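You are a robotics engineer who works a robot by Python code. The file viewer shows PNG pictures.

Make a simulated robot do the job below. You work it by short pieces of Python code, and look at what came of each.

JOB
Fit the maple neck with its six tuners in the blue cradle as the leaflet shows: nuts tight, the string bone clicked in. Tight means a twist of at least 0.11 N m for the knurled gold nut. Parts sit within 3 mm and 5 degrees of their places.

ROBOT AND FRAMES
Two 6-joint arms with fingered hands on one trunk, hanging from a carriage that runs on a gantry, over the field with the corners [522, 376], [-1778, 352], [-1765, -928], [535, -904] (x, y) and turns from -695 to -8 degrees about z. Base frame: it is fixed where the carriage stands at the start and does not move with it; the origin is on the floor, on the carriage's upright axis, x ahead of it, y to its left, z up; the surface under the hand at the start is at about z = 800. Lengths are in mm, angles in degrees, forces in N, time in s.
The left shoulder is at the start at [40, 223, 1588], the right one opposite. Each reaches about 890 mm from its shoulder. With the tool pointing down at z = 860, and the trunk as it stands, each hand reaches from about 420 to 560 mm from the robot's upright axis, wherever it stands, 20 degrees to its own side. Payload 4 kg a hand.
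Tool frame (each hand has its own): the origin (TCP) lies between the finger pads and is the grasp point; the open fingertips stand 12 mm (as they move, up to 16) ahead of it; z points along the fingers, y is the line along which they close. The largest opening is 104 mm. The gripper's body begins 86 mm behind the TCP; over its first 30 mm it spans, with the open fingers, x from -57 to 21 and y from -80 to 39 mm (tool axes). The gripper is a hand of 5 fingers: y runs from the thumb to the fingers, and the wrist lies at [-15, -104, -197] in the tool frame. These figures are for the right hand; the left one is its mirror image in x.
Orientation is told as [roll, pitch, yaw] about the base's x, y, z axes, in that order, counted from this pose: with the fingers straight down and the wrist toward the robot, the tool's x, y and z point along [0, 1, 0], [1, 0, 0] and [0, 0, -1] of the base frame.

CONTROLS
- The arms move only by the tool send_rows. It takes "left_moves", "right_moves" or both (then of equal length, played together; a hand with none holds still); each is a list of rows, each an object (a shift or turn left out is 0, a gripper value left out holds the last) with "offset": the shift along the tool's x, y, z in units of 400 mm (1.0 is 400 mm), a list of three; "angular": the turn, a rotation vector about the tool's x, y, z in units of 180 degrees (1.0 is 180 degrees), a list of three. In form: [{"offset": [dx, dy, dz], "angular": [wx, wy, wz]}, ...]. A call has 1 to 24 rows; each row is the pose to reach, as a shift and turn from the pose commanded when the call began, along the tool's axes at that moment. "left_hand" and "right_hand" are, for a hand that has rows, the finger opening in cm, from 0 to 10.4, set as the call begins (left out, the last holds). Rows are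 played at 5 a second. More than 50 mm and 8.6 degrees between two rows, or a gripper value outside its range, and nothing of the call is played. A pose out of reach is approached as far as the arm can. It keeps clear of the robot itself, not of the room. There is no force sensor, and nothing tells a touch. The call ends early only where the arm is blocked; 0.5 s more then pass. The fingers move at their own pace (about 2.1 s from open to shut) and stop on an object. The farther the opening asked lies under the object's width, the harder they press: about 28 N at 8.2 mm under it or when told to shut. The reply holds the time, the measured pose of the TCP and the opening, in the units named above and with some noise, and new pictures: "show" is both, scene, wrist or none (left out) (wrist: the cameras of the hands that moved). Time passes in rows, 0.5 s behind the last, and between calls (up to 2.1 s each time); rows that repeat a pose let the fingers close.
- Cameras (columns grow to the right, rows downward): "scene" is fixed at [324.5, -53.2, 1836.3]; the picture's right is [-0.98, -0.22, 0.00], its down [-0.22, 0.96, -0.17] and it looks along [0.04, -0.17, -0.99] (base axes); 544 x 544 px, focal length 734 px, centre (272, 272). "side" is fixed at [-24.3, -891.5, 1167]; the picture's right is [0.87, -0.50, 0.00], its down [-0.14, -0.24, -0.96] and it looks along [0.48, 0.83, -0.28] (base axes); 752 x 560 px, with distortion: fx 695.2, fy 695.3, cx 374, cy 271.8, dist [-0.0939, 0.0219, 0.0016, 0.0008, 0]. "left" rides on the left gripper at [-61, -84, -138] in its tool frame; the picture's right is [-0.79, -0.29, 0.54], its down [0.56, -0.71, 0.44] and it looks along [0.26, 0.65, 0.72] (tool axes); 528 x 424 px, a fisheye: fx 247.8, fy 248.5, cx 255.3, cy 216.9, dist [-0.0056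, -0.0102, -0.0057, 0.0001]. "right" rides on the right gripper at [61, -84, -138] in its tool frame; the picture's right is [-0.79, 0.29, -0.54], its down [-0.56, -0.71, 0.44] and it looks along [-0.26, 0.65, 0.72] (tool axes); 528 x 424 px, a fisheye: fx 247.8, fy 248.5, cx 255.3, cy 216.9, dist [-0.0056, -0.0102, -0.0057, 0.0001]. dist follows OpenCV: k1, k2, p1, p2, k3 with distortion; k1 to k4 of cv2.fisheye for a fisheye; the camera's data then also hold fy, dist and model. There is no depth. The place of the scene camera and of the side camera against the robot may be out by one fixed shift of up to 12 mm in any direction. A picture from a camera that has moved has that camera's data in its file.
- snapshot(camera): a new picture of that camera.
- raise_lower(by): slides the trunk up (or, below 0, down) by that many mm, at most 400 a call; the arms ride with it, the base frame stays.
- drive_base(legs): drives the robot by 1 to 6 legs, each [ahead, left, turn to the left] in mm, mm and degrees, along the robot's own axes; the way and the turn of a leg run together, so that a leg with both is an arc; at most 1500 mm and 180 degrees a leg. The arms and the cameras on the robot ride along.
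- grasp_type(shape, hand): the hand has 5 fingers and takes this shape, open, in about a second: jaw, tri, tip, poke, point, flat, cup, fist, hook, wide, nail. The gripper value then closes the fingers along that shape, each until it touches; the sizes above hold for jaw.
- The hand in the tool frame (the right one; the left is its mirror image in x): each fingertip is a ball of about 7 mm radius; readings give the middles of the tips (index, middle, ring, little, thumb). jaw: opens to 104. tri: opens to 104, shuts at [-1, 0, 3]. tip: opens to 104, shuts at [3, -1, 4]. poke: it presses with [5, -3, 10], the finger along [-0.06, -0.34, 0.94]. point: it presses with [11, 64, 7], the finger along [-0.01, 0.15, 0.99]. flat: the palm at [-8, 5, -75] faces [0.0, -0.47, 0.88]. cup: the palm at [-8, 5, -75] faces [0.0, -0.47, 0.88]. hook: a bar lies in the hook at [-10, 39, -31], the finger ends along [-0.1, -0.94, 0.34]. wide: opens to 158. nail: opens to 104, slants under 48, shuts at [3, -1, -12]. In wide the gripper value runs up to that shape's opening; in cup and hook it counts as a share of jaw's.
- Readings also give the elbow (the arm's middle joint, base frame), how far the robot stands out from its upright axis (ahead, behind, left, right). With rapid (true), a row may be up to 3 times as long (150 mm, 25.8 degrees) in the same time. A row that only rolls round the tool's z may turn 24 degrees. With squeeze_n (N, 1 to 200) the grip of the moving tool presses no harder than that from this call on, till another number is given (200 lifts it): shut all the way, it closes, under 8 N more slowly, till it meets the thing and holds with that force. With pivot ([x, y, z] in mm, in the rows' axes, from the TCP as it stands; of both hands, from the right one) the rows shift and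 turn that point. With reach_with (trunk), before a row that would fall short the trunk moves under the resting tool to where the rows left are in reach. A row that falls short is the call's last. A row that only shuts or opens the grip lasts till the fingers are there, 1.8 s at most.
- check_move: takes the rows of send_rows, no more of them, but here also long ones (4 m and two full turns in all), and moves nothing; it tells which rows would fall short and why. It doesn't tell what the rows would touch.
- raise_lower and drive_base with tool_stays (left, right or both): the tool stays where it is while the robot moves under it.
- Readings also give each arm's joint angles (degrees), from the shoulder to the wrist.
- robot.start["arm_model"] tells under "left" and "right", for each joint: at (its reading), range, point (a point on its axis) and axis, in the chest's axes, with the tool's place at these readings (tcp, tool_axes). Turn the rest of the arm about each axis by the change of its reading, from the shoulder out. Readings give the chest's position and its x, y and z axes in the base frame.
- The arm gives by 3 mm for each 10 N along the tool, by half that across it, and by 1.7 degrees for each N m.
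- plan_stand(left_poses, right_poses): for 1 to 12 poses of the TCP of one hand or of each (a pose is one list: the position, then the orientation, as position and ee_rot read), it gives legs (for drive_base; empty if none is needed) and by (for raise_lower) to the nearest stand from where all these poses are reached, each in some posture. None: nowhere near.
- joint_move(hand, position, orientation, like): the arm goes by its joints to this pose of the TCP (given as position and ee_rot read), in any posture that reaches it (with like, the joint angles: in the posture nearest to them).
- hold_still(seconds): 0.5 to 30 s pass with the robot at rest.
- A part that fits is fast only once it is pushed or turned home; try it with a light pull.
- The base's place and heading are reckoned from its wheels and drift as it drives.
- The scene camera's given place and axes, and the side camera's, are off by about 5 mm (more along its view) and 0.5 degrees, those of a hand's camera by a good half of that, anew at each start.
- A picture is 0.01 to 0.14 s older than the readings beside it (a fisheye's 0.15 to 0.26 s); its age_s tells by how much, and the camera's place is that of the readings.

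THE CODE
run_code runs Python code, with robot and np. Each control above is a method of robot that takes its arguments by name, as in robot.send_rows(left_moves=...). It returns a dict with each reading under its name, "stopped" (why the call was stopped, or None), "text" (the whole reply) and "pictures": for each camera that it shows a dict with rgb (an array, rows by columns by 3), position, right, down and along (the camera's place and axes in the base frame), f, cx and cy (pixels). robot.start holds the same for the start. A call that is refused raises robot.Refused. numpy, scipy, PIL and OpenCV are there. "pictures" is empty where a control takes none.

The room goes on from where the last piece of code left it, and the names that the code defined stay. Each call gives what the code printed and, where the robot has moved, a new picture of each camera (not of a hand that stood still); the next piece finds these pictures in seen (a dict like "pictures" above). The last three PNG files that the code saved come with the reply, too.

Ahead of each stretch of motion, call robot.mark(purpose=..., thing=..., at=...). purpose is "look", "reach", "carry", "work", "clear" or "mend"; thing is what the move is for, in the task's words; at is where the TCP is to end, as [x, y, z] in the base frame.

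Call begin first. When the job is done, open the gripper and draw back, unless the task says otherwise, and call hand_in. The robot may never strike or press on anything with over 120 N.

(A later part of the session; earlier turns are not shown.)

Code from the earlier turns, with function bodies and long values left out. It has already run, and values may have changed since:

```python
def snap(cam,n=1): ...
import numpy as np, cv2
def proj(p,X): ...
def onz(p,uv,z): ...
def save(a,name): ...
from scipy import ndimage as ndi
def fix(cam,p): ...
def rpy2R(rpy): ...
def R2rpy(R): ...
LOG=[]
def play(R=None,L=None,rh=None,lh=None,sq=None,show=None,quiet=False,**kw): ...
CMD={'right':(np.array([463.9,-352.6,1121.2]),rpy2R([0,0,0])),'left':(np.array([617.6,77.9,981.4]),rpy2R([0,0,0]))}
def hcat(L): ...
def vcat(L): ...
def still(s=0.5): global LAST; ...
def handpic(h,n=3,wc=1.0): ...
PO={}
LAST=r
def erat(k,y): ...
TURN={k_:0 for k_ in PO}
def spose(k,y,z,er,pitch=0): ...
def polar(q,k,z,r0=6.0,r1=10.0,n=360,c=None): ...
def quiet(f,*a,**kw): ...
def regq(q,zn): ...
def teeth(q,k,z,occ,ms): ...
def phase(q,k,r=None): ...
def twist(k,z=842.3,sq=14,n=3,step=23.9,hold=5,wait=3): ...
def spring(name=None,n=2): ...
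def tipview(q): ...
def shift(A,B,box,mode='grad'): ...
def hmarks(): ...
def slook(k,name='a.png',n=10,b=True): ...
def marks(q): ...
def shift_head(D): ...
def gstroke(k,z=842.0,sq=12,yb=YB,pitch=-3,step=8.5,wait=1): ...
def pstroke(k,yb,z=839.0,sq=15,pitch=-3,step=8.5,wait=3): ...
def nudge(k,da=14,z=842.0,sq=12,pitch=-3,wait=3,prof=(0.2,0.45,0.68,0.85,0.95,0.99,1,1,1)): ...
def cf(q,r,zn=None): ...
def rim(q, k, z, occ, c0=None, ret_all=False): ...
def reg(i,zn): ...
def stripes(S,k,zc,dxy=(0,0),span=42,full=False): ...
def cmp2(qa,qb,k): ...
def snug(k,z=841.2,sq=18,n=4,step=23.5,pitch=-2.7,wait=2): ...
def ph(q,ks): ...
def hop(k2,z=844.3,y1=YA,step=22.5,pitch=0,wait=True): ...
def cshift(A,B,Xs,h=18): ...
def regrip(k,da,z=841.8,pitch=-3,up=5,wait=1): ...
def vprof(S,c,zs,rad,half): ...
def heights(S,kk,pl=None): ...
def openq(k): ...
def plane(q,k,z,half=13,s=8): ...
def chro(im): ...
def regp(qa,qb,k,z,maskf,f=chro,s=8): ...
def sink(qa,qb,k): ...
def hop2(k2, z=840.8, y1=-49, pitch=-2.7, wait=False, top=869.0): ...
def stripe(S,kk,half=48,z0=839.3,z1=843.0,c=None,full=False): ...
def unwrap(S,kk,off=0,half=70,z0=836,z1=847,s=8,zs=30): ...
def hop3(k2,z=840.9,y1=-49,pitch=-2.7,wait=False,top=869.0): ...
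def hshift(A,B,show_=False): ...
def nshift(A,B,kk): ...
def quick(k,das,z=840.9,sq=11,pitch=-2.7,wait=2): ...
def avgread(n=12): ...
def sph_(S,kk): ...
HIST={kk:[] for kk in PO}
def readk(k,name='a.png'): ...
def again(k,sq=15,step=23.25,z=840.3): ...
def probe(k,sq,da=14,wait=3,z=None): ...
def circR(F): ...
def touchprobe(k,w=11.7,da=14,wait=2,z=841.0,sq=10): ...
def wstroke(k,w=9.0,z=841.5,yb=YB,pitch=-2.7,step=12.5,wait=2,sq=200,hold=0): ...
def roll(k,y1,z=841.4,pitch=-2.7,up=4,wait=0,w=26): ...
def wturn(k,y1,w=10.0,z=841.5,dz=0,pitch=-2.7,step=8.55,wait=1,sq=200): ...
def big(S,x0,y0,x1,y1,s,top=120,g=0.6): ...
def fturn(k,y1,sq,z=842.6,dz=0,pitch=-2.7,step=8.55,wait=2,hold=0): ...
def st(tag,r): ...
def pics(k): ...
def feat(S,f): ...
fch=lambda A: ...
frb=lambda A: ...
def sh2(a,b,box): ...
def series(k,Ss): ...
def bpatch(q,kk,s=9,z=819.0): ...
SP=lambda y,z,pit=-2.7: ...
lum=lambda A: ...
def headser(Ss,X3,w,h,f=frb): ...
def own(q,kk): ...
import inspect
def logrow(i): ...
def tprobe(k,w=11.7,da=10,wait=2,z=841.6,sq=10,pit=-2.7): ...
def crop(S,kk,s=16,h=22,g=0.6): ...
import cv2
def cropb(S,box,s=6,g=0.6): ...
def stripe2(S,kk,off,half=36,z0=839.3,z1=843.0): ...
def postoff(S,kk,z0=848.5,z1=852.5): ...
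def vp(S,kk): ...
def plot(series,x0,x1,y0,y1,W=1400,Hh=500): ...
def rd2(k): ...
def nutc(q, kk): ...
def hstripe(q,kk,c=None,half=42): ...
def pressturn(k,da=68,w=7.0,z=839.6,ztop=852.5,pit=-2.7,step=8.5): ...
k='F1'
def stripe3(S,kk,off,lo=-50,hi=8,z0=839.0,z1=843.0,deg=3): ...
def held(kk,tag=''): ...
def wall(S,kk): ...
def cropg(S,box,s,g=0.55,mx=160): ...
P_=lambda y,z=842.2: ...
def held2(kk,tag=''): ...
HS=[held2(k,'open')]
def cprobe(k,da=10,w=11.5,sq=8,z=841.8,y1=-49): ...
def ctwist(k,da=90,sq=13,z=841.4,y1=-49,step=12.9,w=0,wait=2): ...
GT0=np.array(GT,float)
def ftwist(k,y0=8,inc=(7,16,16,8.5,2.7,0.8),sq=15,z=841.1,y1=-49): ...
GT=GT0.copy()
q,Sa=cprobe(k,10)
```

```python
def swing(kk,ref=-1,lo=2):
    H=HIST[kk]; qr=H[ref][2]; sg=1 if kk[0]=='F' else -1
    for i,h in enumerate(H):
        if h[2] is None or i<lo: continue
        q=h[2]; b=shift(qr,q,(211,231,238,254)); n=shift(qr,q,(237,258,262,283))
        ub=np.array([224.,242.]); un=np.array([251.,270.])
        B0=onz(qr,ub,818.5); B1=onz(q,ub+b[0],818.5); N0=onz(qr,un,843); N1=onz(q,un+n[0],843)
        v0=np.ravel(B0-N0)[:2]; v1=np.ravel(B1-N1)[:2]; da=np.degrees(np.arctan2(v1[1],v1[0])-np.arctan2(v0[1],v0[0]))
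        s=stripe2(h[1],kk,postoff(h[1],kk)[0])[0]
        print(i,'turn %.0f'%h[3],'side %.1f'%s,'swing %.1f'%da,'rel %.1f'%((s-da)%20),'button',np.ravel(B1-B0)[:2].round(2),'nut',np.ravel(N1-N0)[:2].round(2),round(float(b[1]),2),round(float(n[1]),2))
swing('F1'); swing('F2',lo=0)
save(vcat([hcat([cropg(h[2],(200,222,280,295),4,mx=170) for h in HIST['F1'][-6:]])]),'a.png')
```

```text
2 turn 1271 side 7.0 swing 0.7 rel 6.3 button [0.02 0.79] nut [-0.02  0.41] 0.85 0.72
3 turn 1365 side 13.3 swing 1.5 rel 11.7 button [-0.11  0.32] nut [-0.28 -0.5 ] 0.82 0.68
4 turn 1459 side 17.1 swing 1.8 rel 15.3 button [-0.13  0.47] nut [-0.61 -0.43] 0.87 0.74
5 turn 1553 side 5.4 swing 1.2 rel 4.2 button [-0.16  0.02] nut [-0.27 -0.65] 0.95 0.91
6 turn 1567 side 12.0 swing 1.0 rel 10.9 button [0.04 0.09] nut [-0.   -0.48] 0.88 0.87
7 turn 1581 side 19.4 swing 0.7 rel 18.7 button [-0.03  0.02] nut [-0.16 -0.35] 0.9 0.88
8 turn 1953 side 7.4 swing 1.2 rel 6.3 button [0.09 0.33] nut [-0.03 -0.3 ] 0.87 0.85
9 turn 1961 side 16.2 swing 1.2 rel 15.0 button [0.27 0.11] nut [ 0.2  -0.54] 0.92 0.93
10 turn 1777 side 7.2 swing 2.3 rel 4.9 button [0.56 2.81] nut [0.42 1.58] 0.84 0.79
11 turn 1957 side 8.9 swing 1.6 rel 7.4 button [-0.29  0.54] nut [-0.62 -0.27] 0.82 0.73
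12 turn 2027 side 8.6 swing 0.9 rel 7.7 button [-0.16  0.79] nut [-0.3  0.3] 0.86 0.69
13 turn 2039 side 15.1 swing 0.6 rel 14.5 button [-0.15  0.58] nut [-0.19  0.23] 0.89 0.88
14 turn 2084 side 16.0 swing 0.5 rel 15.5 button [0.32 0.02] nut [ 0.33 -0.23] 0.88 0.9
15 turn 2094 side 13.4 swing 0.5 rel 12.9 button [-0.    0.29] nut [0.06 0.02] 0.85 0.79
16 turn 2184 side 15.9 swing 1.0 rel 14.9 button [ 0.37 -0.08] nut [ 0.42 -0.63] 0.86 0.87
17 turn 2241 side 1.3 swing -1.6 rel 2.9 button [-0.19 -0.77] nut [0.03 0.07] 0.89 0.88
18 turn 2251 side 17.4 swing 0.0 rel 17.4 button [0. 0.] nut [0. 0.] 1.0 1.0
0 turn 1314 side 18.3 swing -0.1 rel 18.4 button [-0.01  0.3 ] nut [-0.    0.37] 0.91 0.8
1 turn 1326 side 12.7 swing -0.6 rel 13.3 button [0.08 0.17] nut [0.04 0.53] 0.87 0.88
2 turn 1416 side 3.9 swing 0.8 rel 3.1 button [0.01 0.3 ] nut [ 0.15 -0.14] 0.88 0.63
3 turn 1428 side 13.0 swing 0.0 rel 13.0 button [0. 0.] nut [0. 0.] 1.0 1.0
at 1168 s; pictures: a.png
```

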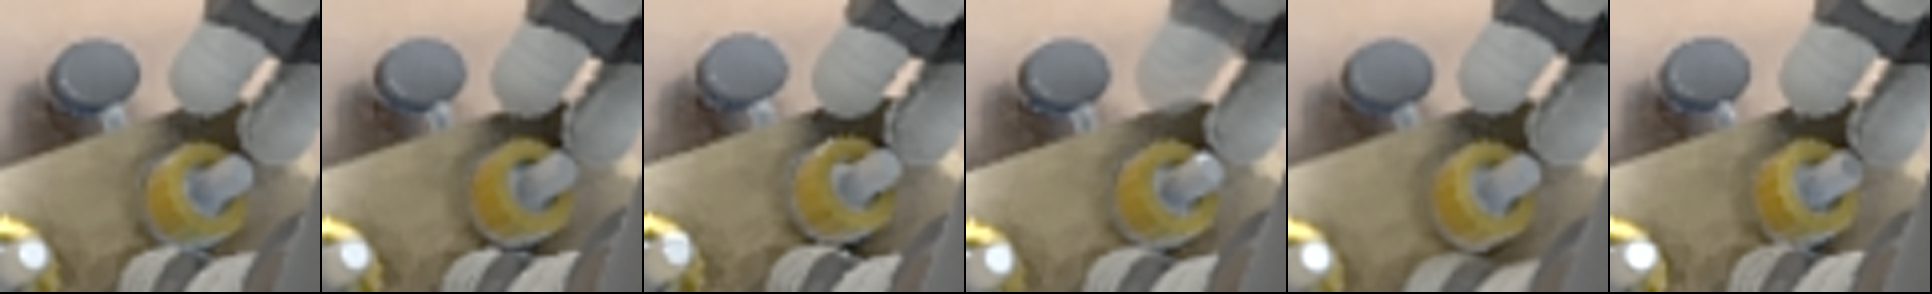

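```python
q,Sa=cprobe(k,15,w=11.0,sq=7)
q,Sa=cprobe(k,15,w=11.0,sq=7)
swing('F1',lo=17)
```

```text
396 t1172 F1 tri yaw  -49.0/ -49.1 w  11.9 R 13.0 tipz [842.3, 841.6, 842.7] dz  1.4 dxy [0.8, -0.8] 
camfit [ 0.14 -0.5  -0.83 -0.31  0.15 -0.2 ] [0.05 0.05 0.1  0.07 0.06 0.04] 0.78 tcp-cmd [ 1.84 -2.4   1.32]
 yaw -49 nut in tool [-0.92  1.2   4.16] tips [[6.6, 19.6, 3.8], [-10.0, 20.2, 4.1], [-0.1, -20.4, 2.5]] r [19.8 21.  21.7] z [842.2 842.1 841.5]
  read F1 (16.9, np.float64(0.041), np.float64(0.05)) edge-centred (np.float64(17.3), np.float64(0.041), np.float64(0.25)) change -0.6, follow -15.0
   F1 nut (array([0.03, 0.  ]), np.float32(0.99)) post (array([0.02, 0.05]), np.float32(1.0))
   hand (1.1, 0.025, array([0.26, 1.01]))
399 t1180 F1 tri yaw  -49.0/ -49.3 w   9.5 R 14.0 tipz [844.8, 844.7, 844.1] dz  3.9 dxy [2.5, 0.7] 
camfit [ 0.1  -0.89 -0.96 -0.33  0.08 -0.31] [0.05 0.05 0.1  0.07 0.06 0.03] 0.74 tcp-cmd [ 1.84 -1.9   1.02]
 yaw -49 nut in tool [-1.26  1.6   3.87] tips [[7.3, 20.0, 4.1], [-10.2, 19.3, 3.9], [0.1, -20.4, 2.3]] r [20.3 19.8 22.1] z [841.6 841.9 841.5]
  read F1 (8.5, np.float64(0.031), np.float64(0.2)) edge-centred (np.float64(8.4), np.float64(0.031), np.float64(0.35)) change -8.4, follow -15.0
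   F1 nut (array([0.14, 0.01]), np.float32(0.96)) post (array([0.11, 0.09]), np.float32(0.99))
   hand (15.5, 0.019, array([0.11, 0.62]))
17 turn 2241 side 1.3 swing -1.9 rel 3.3 button [-0.19 -0.74] nut [0.04 0.29] 0.9 0.83
18 turn 2251 side 17.4 swing 0.1 rel 17.3 button [ 0.06 -0.04] nut [ 0.14 -0.1 ] 0.88 0.74
19 turn 2266 side 16.8 swing -0.3 rel 17.1 button [0.04 0.04] nut [0.1  0.19] 0.9 0.83
20 turn 2281 side 8.4 swing 0.0 rel 8.4 button [0. 0.] nut [0. 0.] 1.0 1.0
at 1183 s; pictures: scene, side
```

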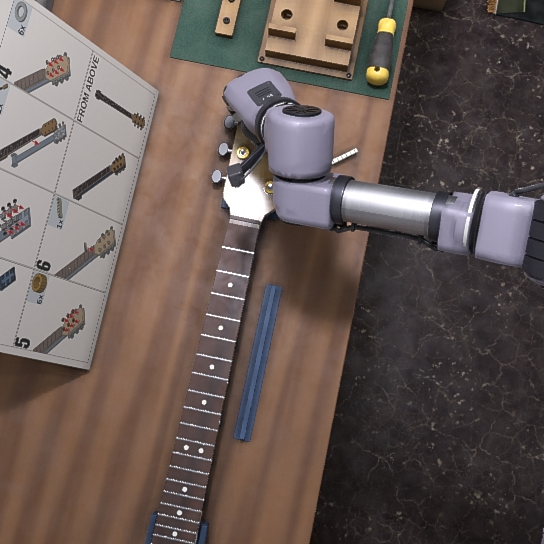

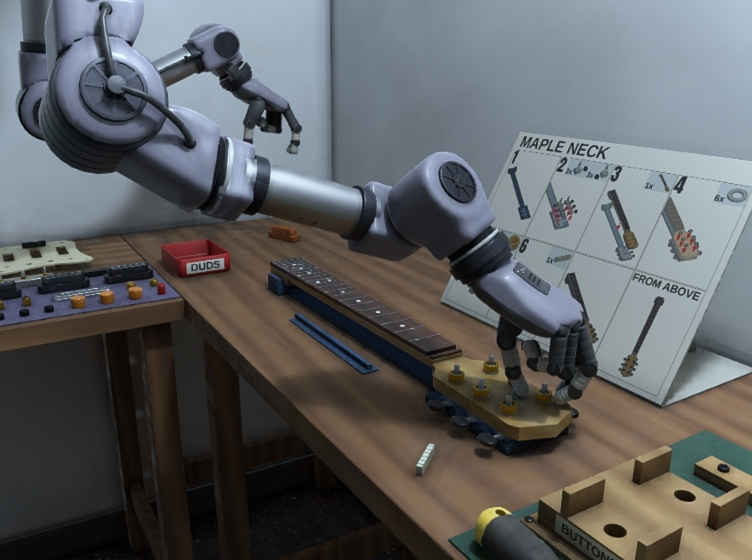

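```python
def hp(S,box,s=14,sig=1.6,g=9):
    A=np.log(S['rgb'][...,:2].astype(float).sum(-1)+8); H=A-ndi.gaussian_filter(A,sig); im=np.clip(128+g*128*H[box[1]:box[3],box[0]:box[2]],0,255).astype(np.uint8)
    return np.repeat(cv2.resize(im,None,fx=s,fy=s,interpolation=cv2.INTER_LANCZOS4)[...,None],3,-1)
bx=(234,256,256,282)
u=np.round(proj(HS[0][0],np.array([np.r_[PO['F1'],841.0]]))[0]).astype(int); bs=(u[0]-11,u[1]-6,u[0]+11,u[1]+10)
save(vcat([hcat([cropg(Q,bx,12,mx=130,g=0.8) for S,Q in HS]),hcat([hp(Q,bx,12) for S,Q in HS]),hcat([cropg(S,bs,12,mx=130,g=0.8) for S,Q in HS]),hcat([hp(S,bs,12) for S,Q in HS])]),'a.png')
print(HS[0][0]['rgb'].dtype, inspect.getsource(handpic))
```

```text
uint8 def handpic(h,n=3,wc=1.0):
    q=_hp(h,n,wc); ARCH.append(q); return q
at 1183 s; pictures: a.png
```

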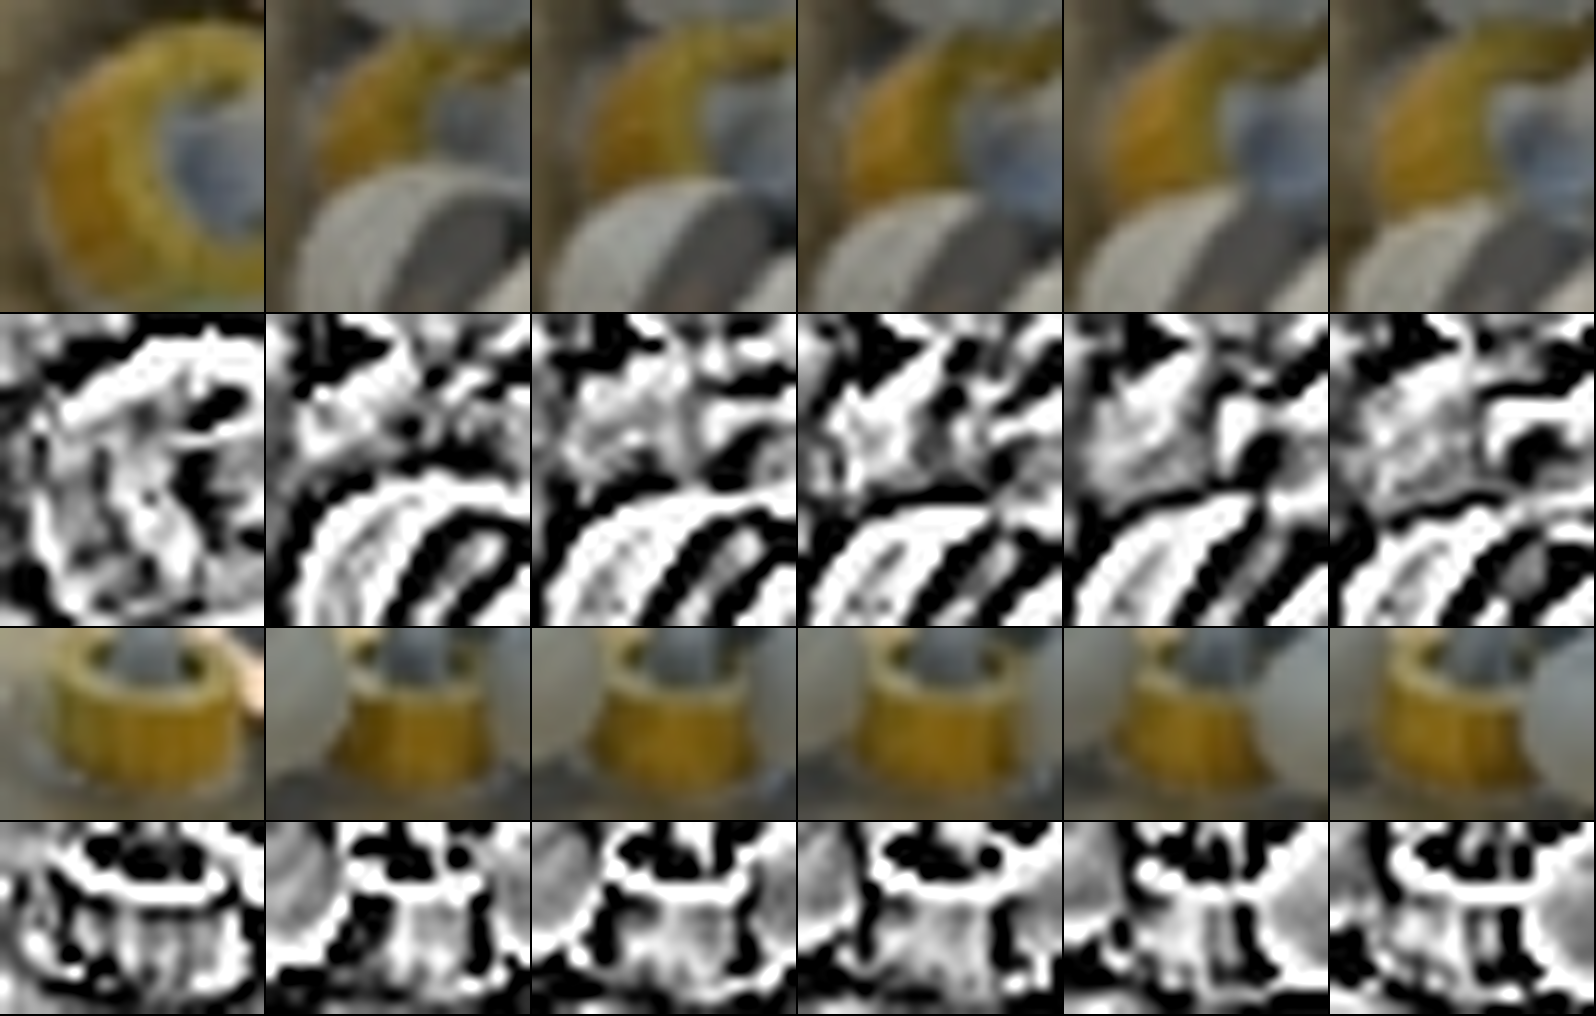

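```python
for i in range(188,len(LOG)):
    c,r=LOG[i]
    if r['right_gripper_width']<17 and r['right_shape']=='tri':
        F=np.array(r['right_fingertips'])[[0,1,4]]; p,R=c['right']; y=R2rpy(R)[2]; y0=R2rpy(LOG[i-1][0]['right'][1])[2]; pm=np.array(r['right_position']); Rm=rpy2R(r['right_ee_rot'])
        W=pm+F@Rm.T; kk=min(PO,key=lambda a:np.linalg.norm(np.array(PO[a])-W.mean(0)[:2])); e=(pm-p-[2.5,-2.1,2.0])@Rm
        print('%3d %s d%5.0f w%5.1f R%5.1f | ix %5.1f mx %5.1f tx %5.1f | iy %5.1f my %5.1f ty %5.1f | tors %5.1f dy %5.1f | tz %4.1f| e %s dyaw %.1f'%(i,kk,y-y0,r['right_gripper_width'],circR(F)[1],F[0,0],F[1,0],F[2,0],F[0,1],F[1,1],F[2,1],(F[0,0]+F[1,0])/2+1.8-F[2,0],F[0,1]-F[1,1],W[:,2].mean()-840,e.round(1).tolist(),r['right_ee_rot'][2]-y))
```

```text
| ix   5.6 mx -11.1 tx   0.0 | iy   5.3 my   6.8 ty -11.8 | tors  -0.9 dy  -1.5 | tz  5.1| e [-0.2, 0.4, -0.4] dyaw -0.2
286 N1 d -186 w 10.1 R 12.2 | ix   5.3 mx -10.8 tx  -0.1 | iy  11.1 my   9.4 ty -11.0 | tors  -0.9 dy   1.7 | tz  4.9| e [-1.4, -0.3, -0.7] dyaw -0.4
288 N1 d  -91 w  2.0 R 10.7 | ix   5.9 mx  -9.8 tx  -3.0 | iy   6.1 my   9.1 ty -10.1 | tors   2.8 dy  -3.0 | tz  3.6| e [-0.3, 0.9, -1.1] dyaw -0.4
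291 N1 d  -70 w  0.0 R  8.3 | ix   5.6 mx  -9.4 tx  -1.3 | iy   9.9 my  11.0 ty  -1.2 | tors   1.2 dy  -1.1 | tz  7.6| e [0.2, -3.2, -5.6] dyaw -0.1
294 N1 d  -91 w  2.1 R 10.2 | ix   6.8 mx  -9.8 tx   0.6 | iy   6.3 my  11.6 ty  -5.7 | tors  -0.3 dy  -5.3 | tz  3.2| e [2.3, -0.6, -2.0] dyaw -0.5
297 N3 d  -94 w  0.1 R 10.2 | ix   7.0 mx  -9.7 tx   4.1 | iy  13.9 my   4.5 ty  -3.3 | tors  -3.6 dy   9.4 | tz  4.1| e [1.5, -7.5, -3.5] dyaw 0.2
299 N2 d  -94 w  0.0 R 11.2 | ix   5.8 mx -10.3 tx  -0.1 | iy  12.1 my   8.7 ty  -8.2 | tors  -0.4 dy   3.4 | tz  3.8| e [-0.8, -3.2, -3.1] dyaw 0.0
301 F3 d  -94 w  0.1 R 20.5 | ix   5.4 mx  -9.4 tx  -4.6 | iy  -7.5 my  11.4 ty  -1.0 | tors   4.4 dy -18.9 | tz  7.1| e [1.5, -3.6, -4.0] dyaw -0.3
303 F2 d  -98 w  0.0 R 11.2 | ix   6.0 mx -10.1 tx  -0.7 | iy   5.6 my  -5.1 ty  -5.3 | tors   0.5 dy  10.7 | tz  7.8| e [-1.3, -0.8, -4.7] dyaw -0.1
305 F1 d  -14 w  0.0 R 10.7 | ix   6.2 mx -10.3 tx   0.6 | iy  10.0 my   2.5 ty  -9.6 | tors  -0.9 dy   7.5 | tz  4.5| e [-0.6, -0.3, -2.2] dyaw -0.2
308 N1 d  -38 w  0.1 R  8.5 | ix   5.6 mx -10.3 tx  -1.2 | iy   6.5 my   2.3 ty  -6.1 | tors   0.6 dy   4.2 | tz  8.6| e [0.1, 1.7, -6.8] dyaw 0.0
310 N1 d  -14 w  0.1 R  9.8 | ix   5.8 mx  -9.6 tx   0.0 | iy   9.3 my   6.8 ty  -7.6 | tors  -0.1 dy   2.5 | tz  2.0| e [-0.3, -2.6, -1.0] dyaw -0.2
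312 N1 d  -91 w  7.5 R 10.2 | ix   4.8 mx  -9.7 tx  -5.0 | iy  -3.9 my   9.8 ty  -4.8 | tors   4.4 dy -13.7 | tz  4.8| e [3.7, -0.8, -2.4] dyaw 0.0
314 N1 d  -95 w  0.2 R  8.7 | ix   5.8 mx -10.1 tx   0.2 | iy   3.3 my  10.1 ty  -1.4 | tors  -0.5 dy  -6.8 | tz  4.9| e [0.8, -3.7, -4.5] dyaw 0.2
316 F1 d  -94 w  0.1 R 12.8 | ix   6.6 mx -10.4 tx  -0.9 | iy  10.3 my  11.9 ty -11.1 | tors   0.8 dy  -1.6 | tz  2.1| e [0.0, -2.3, -2.3] dyaw -0.3
318 F1 d  -94 w  0.1 R 11.5 | ix   5.7 mx -10.8 tx   0.8 | iy   3.6 my  12.6 ty  -7.1 | tors  -1.6 dy  -9.0 | tz  3.6| e [7.1, 0.1, -3.1] dyaw -0.1
320 F1 d  -94 w  4.7 R 10.8 | ix   6.3 mx  -9.9 tx  -0.1 | iy   9.8 my   9.6 ty  -8.1 | tors   0.1 dy   0.2 | tz  5.2| e [0.3, -2.7, -4.6] dyaw -0.1
322 F1 d  -14 w  0.7 R 11.0 | ix   6.1 mx -10.2 tx  -0.1 | iy   8.4 my   9.1 ty  -9.4 | tors  -0.1 dy  -0.7 | tz  1.8| e [0.4, 0.3, -1.4] dyaw 0.1
324 F1 d  -14 w 13.1 R 14.4 | ix   6.3 mx  -9.5 tx   0.2 | iy  13.3 my  12.7 ty -13.4 | tors  -0.0 dy   0.6 | tz  3.6| e [0.5, 0.8, -2.6] dyaw -0.1
326 F1 d    0 w  9.0 R 12.7 | ix   6.3 mx  -9.7 tx  -0.4 | iy  10.0 my  11.5 ty -11.6 | tors   0.5 dy  -1.5 | tz  6.4| e [0.1, -0.3, -0.5] dyaw -0.1
328 F1 d -186 w  7.8 R 11.0 | ix   6.1 mx  -9.7 tx  -4.2 | iy  10.7 my  10.5 ty  -7.7 | tors   4.2 dy   0.2 | tz  6.1| e [-1.5, 0.0, -3.1] dyaw -0.0
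330 F1 d -186 w 10.5 R 11.8 | ix   6.8 mx -10.6 tx  -5.4 | iy  11.8 my  12.1 ty  -7.4 | tors   5.3 dy  -0.3 | tz  5.0| e [-5.4, 2.5, -1.4] dyaw -0.0
332 F1 d   -8 w 14.0 R 12.6 | ix   6.9 mx  -9.8 tx   0.1 | iy  12.1 my  11.7 ty -10.1 | tors   0.2 dy   0.4 | tz  2.8| e [0.6, -0.1, 0.1] dyaw -0.0
335 F1 d  184 w  7.4 R 11.3 | ix   6.8 mx  -9.4 tx  -0.1 | iy   9.4 my   8.6 ty -10.2 | tors   0.6 dy   0.8 | tz  2.7| e [-0.2, -0.7, 0.9] dyaw -0.2
338 F1 d -180 w  0.0 R 10.1 | ix   6.1 mx  -9.7 tx  -0.3 | iy   1.8 my   8.2 ty  -9.6 | tors   0.3 dy  -6.4 | tz  4.0| e [1.5, -0.4, -1.0] dyaw -0.5
340 F1 d    0 w  0.2 R 13.2 | ix   6.2 mx -10.3 tx  -1.2 | iy  12.6 my   3.2 ty -12.8 | tors   0.9 dy   9.4 | tz  4.0| e [-2.9, 1.0, -2.3] dyaw -0.2
341 F1 d    0 w  0.2 R 10.2 | ix   6.1 mx  -9.2 tx  -0.4 | iy   9.2 my  -0.4 ty  -9.7 | tors   0.7 dy   9.6 | tz  3.0| e [-1.8, 0.3, 0.2] dyaw -0.2
343 F1 d  -73 w  0.0 R 70.1 | ix   5.0 mx -10.2 tx  -2.4 | iy  -5.8 my  -2.4 ty  -3.7 | tors   1.6 dy  -3.4 | tz 10.6| e [-1.7, -2.9, -5.7] dyaw -0.1
346 N1 d   -8 w  8.9 R 12.7 | ix   6.4 mx -10.1 tx  -0.2 | iy  10.0 my  10.8 ty -11.8 | tors   0.2 dy  -0.8 | tz  4.3| e [-0.2, -0.0, -1.2] dyaw 0.1
349 N2 d  -10 w 12.1 R 10.8 | ix   7.9 mx  -9.8 tx   0.6 | iy  11.7 my   7.0 ty  -7.1 | tors   0.2 dy   4.7 | tz  4.0| e [-2.1, -0.5, 0.5] dyaw -0.0
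351 N2 d  -94 w  0.0 R 10.8 | ix   6.0 mx  -9.9 tx  -1.9 | iy   3.6 my  14.9 ty  -5.0 | tors   1.7 dy -11.3 | tz  4.2| e [3.1, -6.9, -3.2] dyaw 0.1
353 N3 d  -10 w 13.4 R 14.1 | ix   7.1 mx  -9.7 tx  -0.1 | iy  12.6 my  13.1 ty -12.4 | tors   0.6 dy  -0.5 | tz  3.2| e [0.2, 0.3, -0.6] dyaw -0.0
355 N3 d  -94 w  1.5 R 12.5 | ix   6.1 mx -10.3 tx   0.4 | iy   6.2 my  14.4 ty  -8.1 | tors  -0.7 dy  -8.2 | tz  1.6| e [3.0, -2.3, -1.1] dyaw -0.4
357 F3 d  -10 w 10.6 R 12.3 | ix   5.6 mx  -9.3 tx  -0.4 | iy   9.6 my  10.8 ty -11.7 | tors   0.3 dy  -1.2 | tz  3.4| e [0.9, -1.3, -0.8] dyaw -0.2
360 F2 d  -12 w 11.8 R 13.5 | ix   6.2 mx -10.7 tx  -0.3 | iy  12.2 my  11.0 ty -12.4 | tors  -0.1 dy   1.2 | tz  4.6| e [-0.3, -1.2, -1.1] dyaw 0.0
362 F2 d  -90 w  0.2 R 11.5 | ix   5.6 mx -10.3 tx   0.6 | iy   9.0 my   6.4 ty -11.9 | tors  -1.2 dy   2.6 | tz  3.4| e [-1.0, -0.9, -2.6] dyaw 0.0
364 F2 d  -12 w 12.4 R 13.0 | ix   6.6 mx -10.6 tx   0.2 | iy  12.2 my  11.2 ty -10.9 | tors  -0.4 dy   1.0 | tz  2.7| e [0.1, 0.4, 0.5] dyaw -0.1
367 F2 d  -70 w  9.7 R 16.4 | ix   5.3 mx  -9.7 tx   1.8 | iy  10.3 my  16.8 ty -12.8 | tors  -2.2 dy  -6.5 | tz  2.5| e [3.0, -0.8, -3.1] dyaw 0.1
369 F1 d  -12 w 11.2 R 14.6 | ix   7.4 mx  -9.7 tx   0.1 | iy  12.5 my  11.5 ty -14.3 | tors   0.6 dy   1.0 | tz  3.3| e [-1.9, 1.0, -1.2] dyaw -0.3
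371 F1 d    0 w 10.7 R 12.0 | ix   7.1 mx -10.0 tx   0.7 | iy  11.0 my   8.8 ty -10.4 | tors  -0.4 dy   2.2 | tz  3.1| e [-1.2, -1.9, -0.0] dyaw -0.3
372 F1 d   -6 w 12.3 R 12.9 | ix   7.0 mx -10.2 tx   0.2 | iy  12.2 my  11.8 ty -10.4 | tors   0.0 dy   0.4 | tz  2.9| e [-0.2, -1.6, 0.0] dyaw -0.2
373 F1 d   -6 w 10.9 R 13.0 | ix   6.1 mx  -9.4 tx  -0.6 | iy  12.2 my  10.7 ty -11.8 | tors   0.7 dy   1.5 | tz  4.5| e [-0.3, -1.3, -1.8] dyaw 0.0
376 F1 d    0 w 15.0 R 15.3 | ix   7.2 mx  -9.4 tx   0.7 | iy  15.3 my  12.4 ty -14.0 | tors   0.0 dy   2.9 | tz  4.1| e [-0.7, 0.7, -0.8] dyaw -0.2
377 F1 d   -7 w 13.1 R 13.6 | ix   6.6 mx -10.3 tx   0.4 | iy  13.2 my  12.1 ty -11.5 | tors  -0.5 dy   1.1 | tz  3.7| e [-0.1, 0.2, -0.4] dyaw 0.2
378 F1 d   -7 w 12.2 R 14.2 | ix   6.6 mx  -9.6 tx   0.6 | iy  13.2 my  12.6 ty -12.9 | tors  -0.3 dy   0.6 | tz  3.6| e [-0.3, 0.3, -0.4] dyaw -0.2
379 F1 d   -7 w 14.1 R 13.3 | ix   7.4 mx  -9.8 tx   0.0 | iy  11.9 my  11.2 ty -11.8 | tors   0.6 dy   0.7 | tz  3.1| e [-0.6, 0.2, 0.0] dyaw 0.0
380 F1 d   -7 w 12.8 R 14.8 | ix   6.9 mx -10.3 tx  -0.1 | iy  14.4 my  13.3 ty -12.9 | tors   0.2 dy   1.1 | tz  3.0| e [-0.5, -0.6, -0.3] dyaw 0.1
381 F1 d   -5 w 13.0 R 15.1 | ix   6.9 mx -10.3 tx  -0.2 | iy  14.4 my  13.3 ty -13.6 | tors   0.3 dy   1.1 | tz  2.1| e [-0.4, -1.0, 0.4] dyaw 0.0
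384 F1 d  -10 w 10.5 R 13.0 | ix   7.3 mx -10.1 tx  -0.1 | iy  13.2 my  11.6 ty -10.2 | tors   0.5 dy   1.6 | tz  4.4| e [0.7, 0.6, -1.1] dyaw 0.0
387 F1 d  -90 w  0.0 R 14.6 | ix   5.1 mx -10.3 tx  -4.3 | iy  -6.8 my  10.6 ty  -4.2 | tors   3.5 dy -17.4 | tz  8.5| e [2.2, 0.7, -4.7] dyaw -0.1
390 F1 d  -52 w  0.1 R 10.1 | ix   6.0 mx  -9.3 tx  -2.3 | iy   5.9 my  -3.6 ty  -4.9 | tors   2.4 dy   9.5 | tz 10.2| e [-2.5, 1.0, -7.3] dyaw 0.1
393 F1 d  -10 w 11.1 R 14.3 | ix   7.1 mx -10.1 tx  -0.8 | iy  12.5 my  12.5 ty -13.3 | tors   1.1 dy   0.0 | tz  2.7| e [0.8, 0.5, -0.4] dyaw -0.2
396 F1 d  -15 w 11.9 R 13.0 | ix   7.2 mx  -9.7 tx   1.6 | iy  13.1 my  10.8 ty -10.7 | tors  -1.0 dy   2.3 | tz  2.2| e [-0.5, -2.1, 0.5] dyaw -0.1
399 F1 d  -15 w  9.5 R 14.0 | ix   6.9 mx -10.3 tx   0.4 | iy  12.6 my  11.9 ty -12.6 | tors  -0.3 dy   0.7 | tz  4.6| e [1.8, -2.0, -2.0] dyaw -0.3
at 1183 s; pictures: none, as the robot has not moved
```

```python
for i in range(186,287):
    c,r=LOG[i]
    if r['right_gripper_width']<17 and r['right_shape']=='tri':
        F=np.array(r['right_fingertips'])[[0,1,4]]; p,R=c['right']; y=R2rpy(R)[2]; y0=R2rpy(LOG[i-1][0]['right'][1])[2]; pm=np.array(r['right_position']); Rm=rpy2R(r['right_ee_rot'])
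        W=pm+F@Rm.T; kk=min(PO,key=lambda a:np.linalg.norm(np.array(PO[a])-W.mean(0)[:2]))
        print('%3d %s d%5.0f w%5.1f R%5.1f tx %4.1f iy %4.1f my %4.1f ty %5.1f tz %3.1f'%(i,kk,y-y0,r['right_gripper_width'],circR(F)[1],F[2,0],F[0,1],F[1,1],F[2,1],W[:,2].mean()-840))
```

```text
190 F3 d    0 w  9.9 R 14.6 tx  0.3 iy 12.6 my 11.9 ty -14.2 tz 4.6
191 F3 d -100 w 11.6 R 13.6 tx  0.6 iy 10.6 my 11.3 ty -13.3 tz 3.4
192 F3 d -100 w 11.7 R 13.4 tx -0.1 iy 11.1 my 11.3 ty -12.8 tz 5.1
194 F3 d -188 w  7.8 R 13.5 tx  1.6 iy  9.7 my  9.1 ty -14.4 tz 4.9
196 F3 d -187 w 11.5 R 13.2 tx  0.0 iy 12.3 my 10.6 ty -11.7 tz 3.6
198 F3 d -187 w 11.8 R 13.3 tx -0.1 iy 11.3 my 11.0 ty -12.4 tz 3.1
200 F3 d -187 w 10.3 R 13.5 tx  0.4 iy 10.9 my 12.3 ty -12.1 tz 5.5
202 F3 d  -98 w  8.6 R  9.5 tx -0.2 iy  8.0 my  8.5 ty  -6.5 tz 9.0
204 F3 d  -89 w  6.3 R  9.8 tx  1.3 iy  8.8 my  7.9 ty  -7.2 tz 4.7
207 N3 d -196 w 10.5 R 13.1 tx -0.7 iy 10.9 my 12.2 ty -11.6 tz 4.8
209 N3 d -196 w 11.9 R 13.5 tx  0.2 iy 11.3 my 10.6 ty -13.5 tz 5.6
211 N3 d -196 w  7.5 R 12.7 tx  0.8 iy  9.8 my  8.7 ty -13.1 tz 4.7
213 N3 d -196 w 10.3 R 13.3 tx -1.1 iy 10.5 my 10.5 ty -13.3 tz 4.8
215 N3 d -196 w  9.3 R 13.0 tx -0.5 iy 11.2 my 10.0 ty -12.8 tz 3.4
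218 N3 d -178 w 10.9 R 12.0 tx -1.2 iy  9.6 my  8.9 ty -11.7 tz 4.7
221 N3 d  -72 w  8.2 R  9.6 tx -1.7 iy  8.6 my 11.0 ty  -5.1 tz 6.6
224 N2 d -178 w  4.6 R 13.1 tx -1.2 iy 10.9 my  9.3 ty -13.3 tz 5.3
227 N2 d -195 w 11.2 R 13.1 tx -0.7 iy 11.3 my  8.8 ty -13.2 tz 6.2
228 N2 d    0 w 12.6 R 13.0 tx -0.7 iy 11.3 my  8.9 ty -13.2 tz 5.4
231 N2 d -196 w  4.3 R 12.8 tx -0.3 iy 10.6 my 10.5 ty -12.3 tz 3.4
233 N2 d -196 w  6.1 R 11.5 tx -0.7 iy 10.0 my 10.0 ty -10.1 tz 2.8
235 N2 d -196 w  0.9 R 10.5 tx  0.5 iy  6.1 my  8.1 ty -10.0 tz 3.3
237 N2 d -158 w  7.2 R  9.7 tx -1.8 iy  7.1 my  8.9 ty  -6.5 tz 10.6
240 N2 d  -54 w  0.0 R 11.5 tx -0.2 iy  4.6 my -4.2 ty  -4.0 tz 8.0
242 N2 d  -14 w  0.0 R  9.5 tx -0.1 iy  6.0 my  4.2 ty  -9.0 tz 3.5
245 N2 d  -30 w  1.3 R  9.1 tx -0.4 iy  4.9 my  8.5 ty  -5.8 tz 8.1
248 F2 d -196 w  8.3 R 13.5 tx -0.2 iy 10.9 my 11.6 ty -12.8 tz 6.6
250 F2 d -196 w 10.1 R 13.1 tx -1.6 iy 10.0 my 10.1 ty -13.2 tz 4.7
252 F2 d -196 w  7.7 R 13.4 tx -1.3 iy 11.3 my 11.6 ty -12.8 tz 2.6
254 F2 d -196 w  6.7 R 11.8 tx  0.0 iy  8.9 my  9.6 ty -10.8 tz 2.8
256 F2 d -196 w  0.0 R 11.0 tx -2.1 iy  6.9 my  8.6 ty -10.5 tz 4.0
258 F2 d -144 w  0.0 R  9.5 tx -3.4 iy  3.9 my 10.3 ty  -6.6 tz 8.7
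260 F2 d  -91 w  0.0 R 14.1 tx -0.2 iy -4.1 my 11.4 ty  -3.5 tz 4.6
262 F1 d -196 w  9.0 R 13.5 tx -0.3 iy 11.1 my 10.1 ty -13.7 tz 5.8
264 F1 d -196 w  9.4 R 13.0 tx -0.8 iy 10.0 my 10.2 ty -13.1 tz 4.5
266 F1 d -196 w  9.0 R 13.8 tx  1.1 iy  9.7 my 11.2 ty -13.6 tz 3.7
268 F1 d -196 w  8.4 R 13.4 tx -1.3 iy  9.3 my 10.1 ty -14.4 tz 4.4
270 F1 d -196 w  7.6 R 13.5 tx -1.0 iy  9.6 my 11.1 ty -13.3 tz 6.1
272 F1 d -186 w  0.0 R  8.1 tx -4.2 iy  7.0 my  4.6 ty  -3.0 tz 8.9
274 F1 d  -91 w  2.5 R  9.7 tx -0.3 iy  3.8 my  9.6 ty  -6.5 tz 3.7
276 N1 d -196 w  6.4 R 13.2 tx  0.1 iy  9.4 my  9.9 ty -13.6 tz 5.5
278 N1 d -196 w  8.7 R 13.0 tx -0.6 iy 10.0 my 12.4 ty -11.8 tz 5.2
280 N1 d -196 w  8.4 R 13.3 tx  0.3 iy 10.1 my  8.8 ty -14.6 tz 3.6
282 N1 d -196 w  9.0 R 13.0 tx -0.8 iy  8.7 my  9.6 ty -14.0 tz 4.8
284 N1 d -196 w  4.3 R 11.1 tx  0.0 iy  5.3 my  6.8 ty -11.8 tz 5.1
286 N1 d -186 w 10.1 R 12.2 tx -0.1 iy 11.1 my  9.4 ty -11.0 tz 4.9
at 1183 s; pictures: none, as the robot has not moved
```

```python
P_=lambda y,z=842.4: spose(k,y,z,erat(k,y),-2.7)
robot.mark(purpose='work',thing='knurled gold nut',at=[PO[k][0],PO[k][1],846.5])
play(R=[P_(-41),P_(-33),P_(-26)],rh=26,quiet=True)
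def video(n,cam='side'):
    V=[]
    for i in range(n):
        r=robot.snapshot(camera=cam); V.append((r,fix(cam,r['pictures'][cam]) if cam=='side' else r['pictures'][cam]))
    return V
V0=video(6)
print(V0[0][0].keys())
def vrep(V,kk):
    for r,S in V:
        po=postoff(S,kk)[0]; s=stripe3(S,kk,po,lo=-26,hi=26,deg=3)
        if 'right_fingertips' in r:
            F=np.array(r['right_fingertips'])[[0,1,4]]; print('t %.2f w %4.1f R %4.1f tx %4.1f iy %4.1f my %4.1f ty %5.1f'%(r['clock'],r['right_gripper_width'],circR(F)[1],F[2,0],F[0,1],F[1,1],F[2,1]),r['right_position'],r['right_ee_rot'][2],'post %.2f'%po,s)
        else: print('post %.2f'%po,s)
vrep(V0,k)
play(R=[P_(-26)]*3,rh=0,sq=6,quiet=True)
V1=video(20); vrep(V1,k)
u=np.round(proj(V1[0][1],np.array([np.r_[PO['F1'],843.0]]))[0]).astype(int); bs=(u[0]-16,u[1]-14,u[0]+16,u[1]+12)
save(vcat([hcat([cropg(S,bs,7,mx=140,g=0.8) for r,S in V1[j:j+7]]) for j in (0,7,13)]),'a.png')
```

```text
dict_keys(['stopped', 'text', 'taken', 'pictures'])
post 0.21 (6.1, 0.007)
post 0.20 (10.4, 0.005)
post 0.20 (9.3, 0.006)
post 0.20 (8.4, 0.012)
post 0.21 (7.3, 0.004)
post 0.19 (7.4, 0.004)
post -0.37 (0.5, 0.105)
post -0.41 (0.8, 0.096)
post -0.37 (0.7, 0.099)
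post -0.43 (1.1, 0.1)
post -0.39 (0.7, 0.092)
post -0.40 (0.8, 0.097)
post -0.43 (1.2, 0.095)
post -0.43 (0.7, 0.095)
post -0.39 (0.8, 0.093)
post -0.39 (0.7, 0.095)
post -0.36 (0.6, 0.093)
post -0.43 (1.0, 0.088)
post -0.41 (0.9, 0.093)
post -0.40 (1.1, 0.094)
post -0.40 (0.7, 0.096)
post -0.33 (0.4, 0.089)
post -0.39 (1.0, 0.098)
post -0.39 (1.0, 0.092)
post -0.40 (0.9, 0.096)
post -0.42 (1.0, 0.091)
at 1188 s; pictures: scene, right, side, a.png
```

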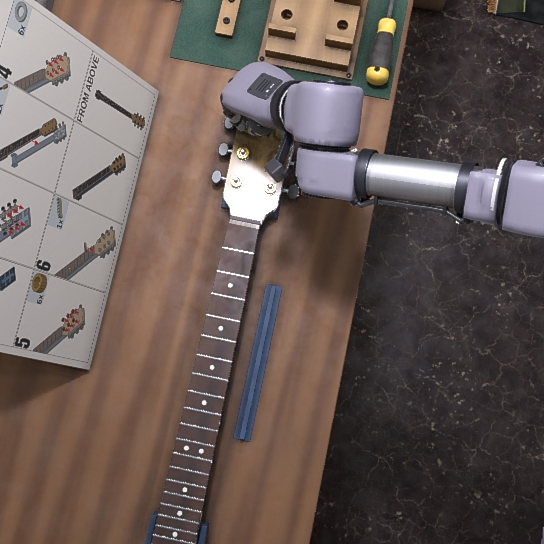

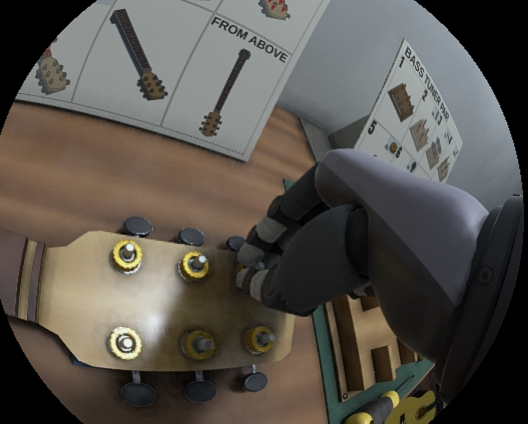

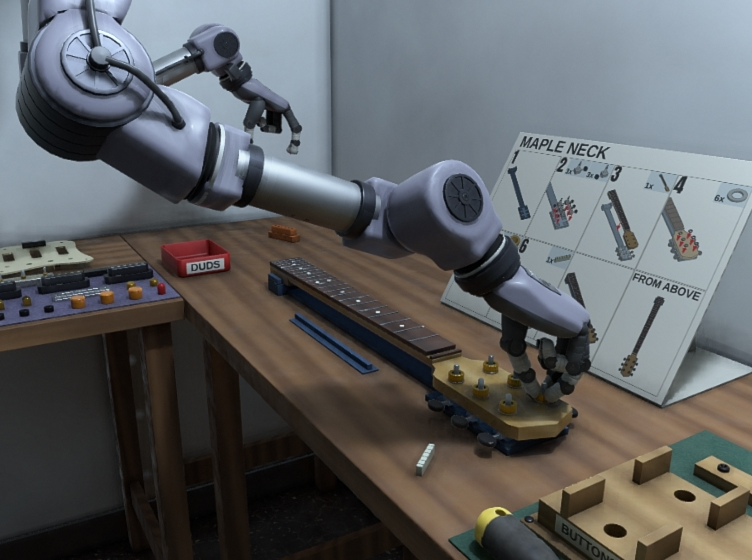

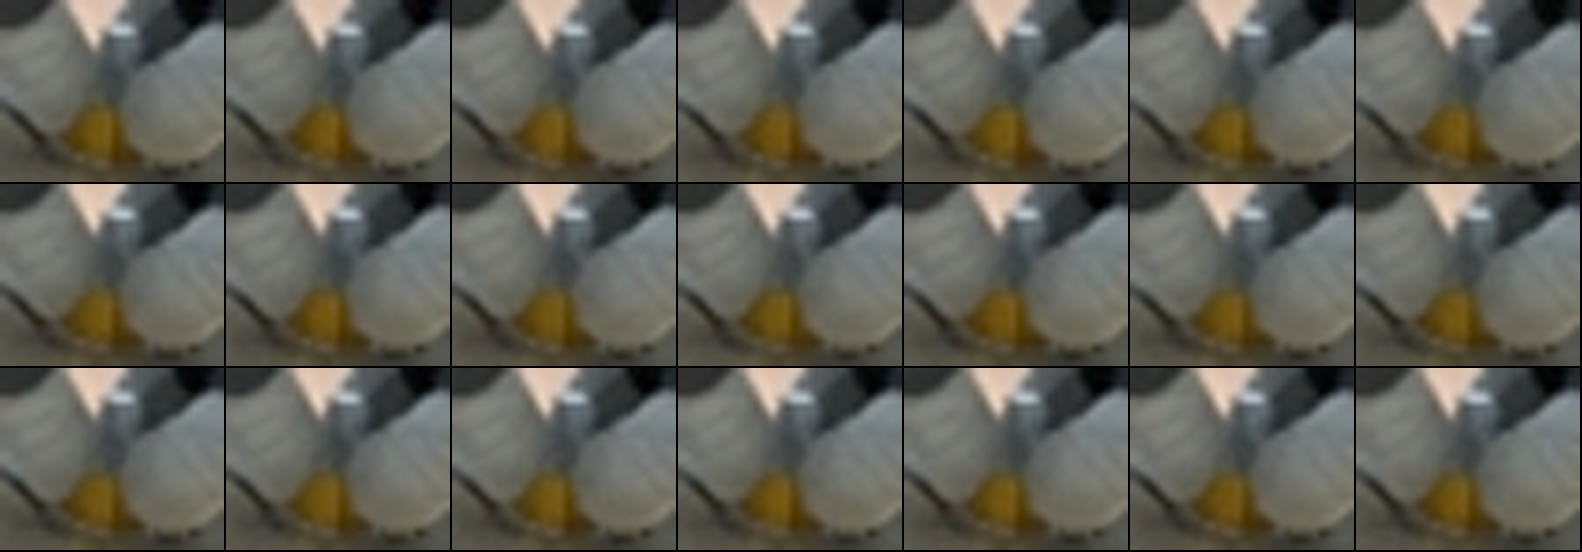

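```python
def srow(r):
    F=np.array(r['right_fingertips'])[[0,1,4]]; p,R=CMD['right']; e=(np.array(r['right_position'])-p-[2.5,-2.1,2.0])@R
    return 't %.1f w %4.1f R %4.1f | %s | e %s yaw %.1f'%(r['clock'],r['right_gripper_width'],circR(F)[1],F.tolist(),e.round(1).tolist(),r['right_ee_rot'][2])
print(srow(LAST)); V2=[]
for i in range(6):
    r=still(0.5); print(srow(r)); V2.append(fix('side',snap('side',4)))
save(hcat([cropg(S,bs,8,mx=140,g=0.8) for S in V2]),'a.png')
```

```text
t 1188.0 w  2.0 R 10.0 | [[6.1, 6.9, 3.8], [-10.1, 6.6, 4.4], [0.3, -9.0, 2.0]] | e [0.6, 1.1, -0.9] yaw -26.2
t 1188.5 w  1.8 R  9.5 | [[6.1, 6.9, 3.8], [-10.1, 6.6, 4.4], [0.1, -7.5, 2.1]] | e [0.8, 1.4, -0.8] yaw -26.2
t 1189.0 w  3.0 R  9.2 | [[6.1, 6.9, 3.8], [-9.6, 6.4, 4.3], [-0.2, -7.3, 1.5]] | e [0.9, -1.2, -3.8] yaw -26.2
t 1189.5 w  2.9 R  9.2 | [[6.1, 6.9, 3.8], [-9.6, 6.4, 4.3], [-0.2, -7.3, 1.5]] | e [0.9, -1.2, -3.8] yaw -26.1
t 1190.0 w  2.9 R  9.2 | [[6.1, 6.9, 3.8], [-9.6, 6.4, 4.3], [-0.2, -7.3, 1.5]] | e [0.9, -1.2, -3.8] yaw -26.1
t 1190.5 w  2.9 R  9.2 | [[6.1, 6.9, 3.8], [-9.6, 6.4, 4.3], [-0.2, -7.3, 1.5]] | e [0.9, -1.2, -3.8] yaw -26.1
t 1191.1 w  2.9 R  9.2 | [[6.1, 6.9, 3.8], [-9.6, 6.4, 4.3], [-0.2, -7.3, 1.5]] | e [0.9, -1.2, -3.8] yaw -26.1
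at 1191 s; pictures: scene, right, side, a.png
```

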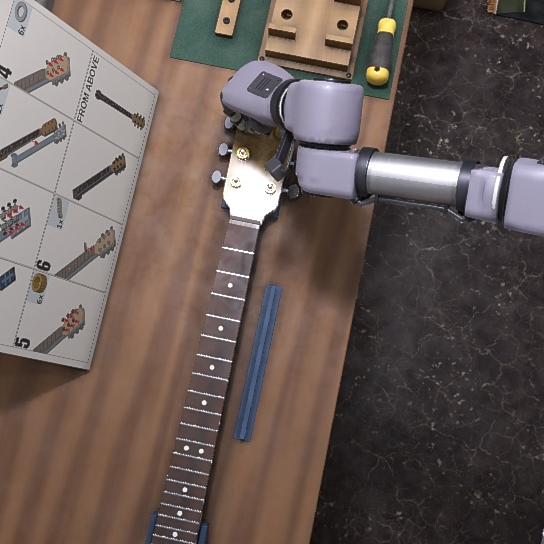

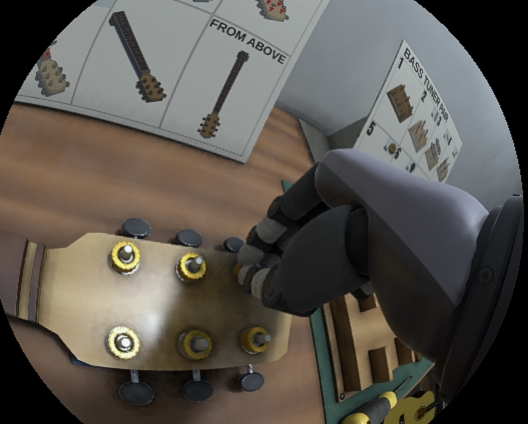

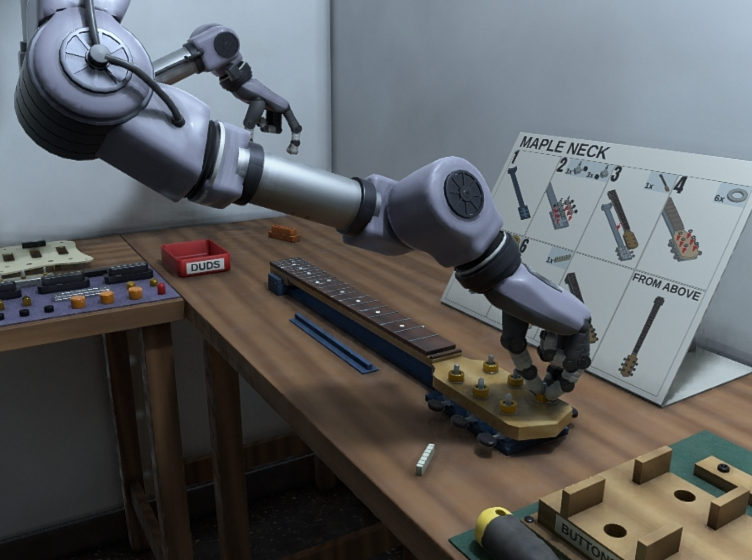

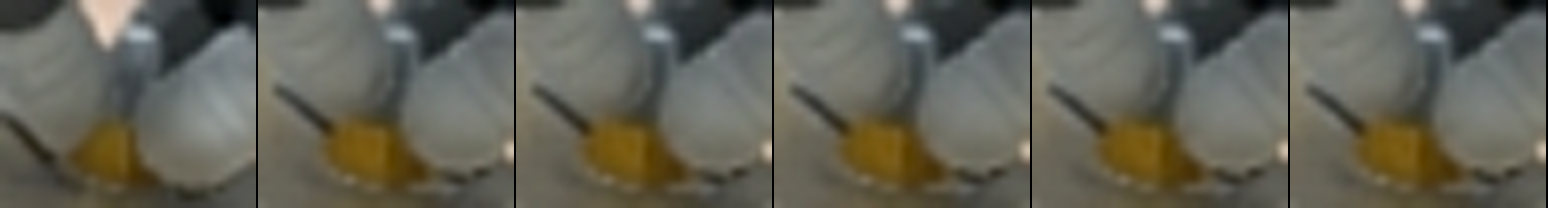

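```python
def wtwist(k,w=8.5,n=5,z=841.4,y1=-49,step=8.5,nr=3,rd_=True):
    P_=lambda y,z=z: spose(k,y,z,erat(k,y),-2.7)
    y0=y1+0.3+step*(n+nr); ya=R2rpy(CMD['right'][1])[2]
    if abs(ya-y0)>1: 
        robot.mark(purpose='reach',thing='knurled gold nut',at=[PO[k][0],PO[k][1],846.0]); roll(k,y0+0.6,z=z+0.3,up=3)
    robot.mark(purpose='work',thing='knurled gold nut',at=[PO[k][0],PO[k][1],846.0])
    r=play(R=[P_(y0+0.3),P_(y0)]+[P_(y0-step*(i+1)) for i in range(n)],rh=w,sq=30,quiet=True); s=srow(r)
    r2=play(R=[P_(y0-step*(n+i+1),z+0.15*i) for i in range(nr)]+[P_(y1,z+0.3)],rh=26,quiet=True); TURN[k]+=y0-y1
    print('twist',k,r['stopped'],s,'| open',r2['right_gripper_width'],r2['stopped'])
    if rd_:
        q,Sa=rd2(k); print('   hand',hstripe(q,k)); return q,Sa
play(R=[P_(-34,842.2),P_(-42,842.0),P_(-48.7,841.7),P_(-49,841.7)],rh=26,quiet=True); TURN[k]+=23
q,Sa=rd2(k)
q,Sa=wtwist(k)
```

```text
camfit [ 0.37 -1.35 -0.9  -0.47  0.07 -0.32] [0.05 0.05 0.1  0.08 0.06 0.04] 0.77 tcp-cmd [ 1.43 -3.2   1.88]
 yaw -49 nut in tool [-0.1   0.84  4.59] tips [[7.1, 19.7, 4.3], [-10.3, 20.3, 4.1], [-0.6, -23.3, 3.1]] r [20.2 21.9 24.2] z [842.2 842.6 841.2]
  read F1 (19.7, np.float64(0.043), np.float64(-0.25)) edge-centred (np.float64(0.6), np.float64(0.044), np.float64(0.22)) change -8.8, follow -3.0
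   F1 nut (array([-0.51, -0.2 ]), np.float32(0.96)) post (array([-0.36, -0.13]), np.float32(0.99))
twist F1 None t 1199.2 w  9.7 R 10.7 | [[5.5, 5.9, 2.0], [-9.8, 11.9, 3.7], [-0.3, -7.3, 1.4]] | e [3.1, 0.6, -0.4] yaw -23.3 | open 24.5 None
camfit [ 0.6  -1.22 -0.82 -0.26  0.02 -0.12] [0.05 0.05 0.1  0.07 0.06 0.03] 0.73 tcp-cmd [ 1.97 -2.28  1.34]
 yaw -49 nut in tool [-1.12  1.21  4.07] tips [[6.7, 18.8, 4.2], [-9.4, 19.7, 4.4], [0.3, -21.2, 2.7]] r [19.2 20.3 22.5] z [841.7 841.6 841.2]
  read F1 (0.2, np.float64(0.023), np.float64(0.19)) edge-centred (np.float64(0.1), np.float64(0.023), np.float64(0.3)) change -19.5, follow -8.3
   F1 nut (array([0.48, 0.26]), np.float32(0.97)) post (array([0.37, 0.15]), np.float32(0.99))
   hand (4.9, 0.003, array([0.08, 0.62]))
at 1203 s; pictures: scene, right, side
```

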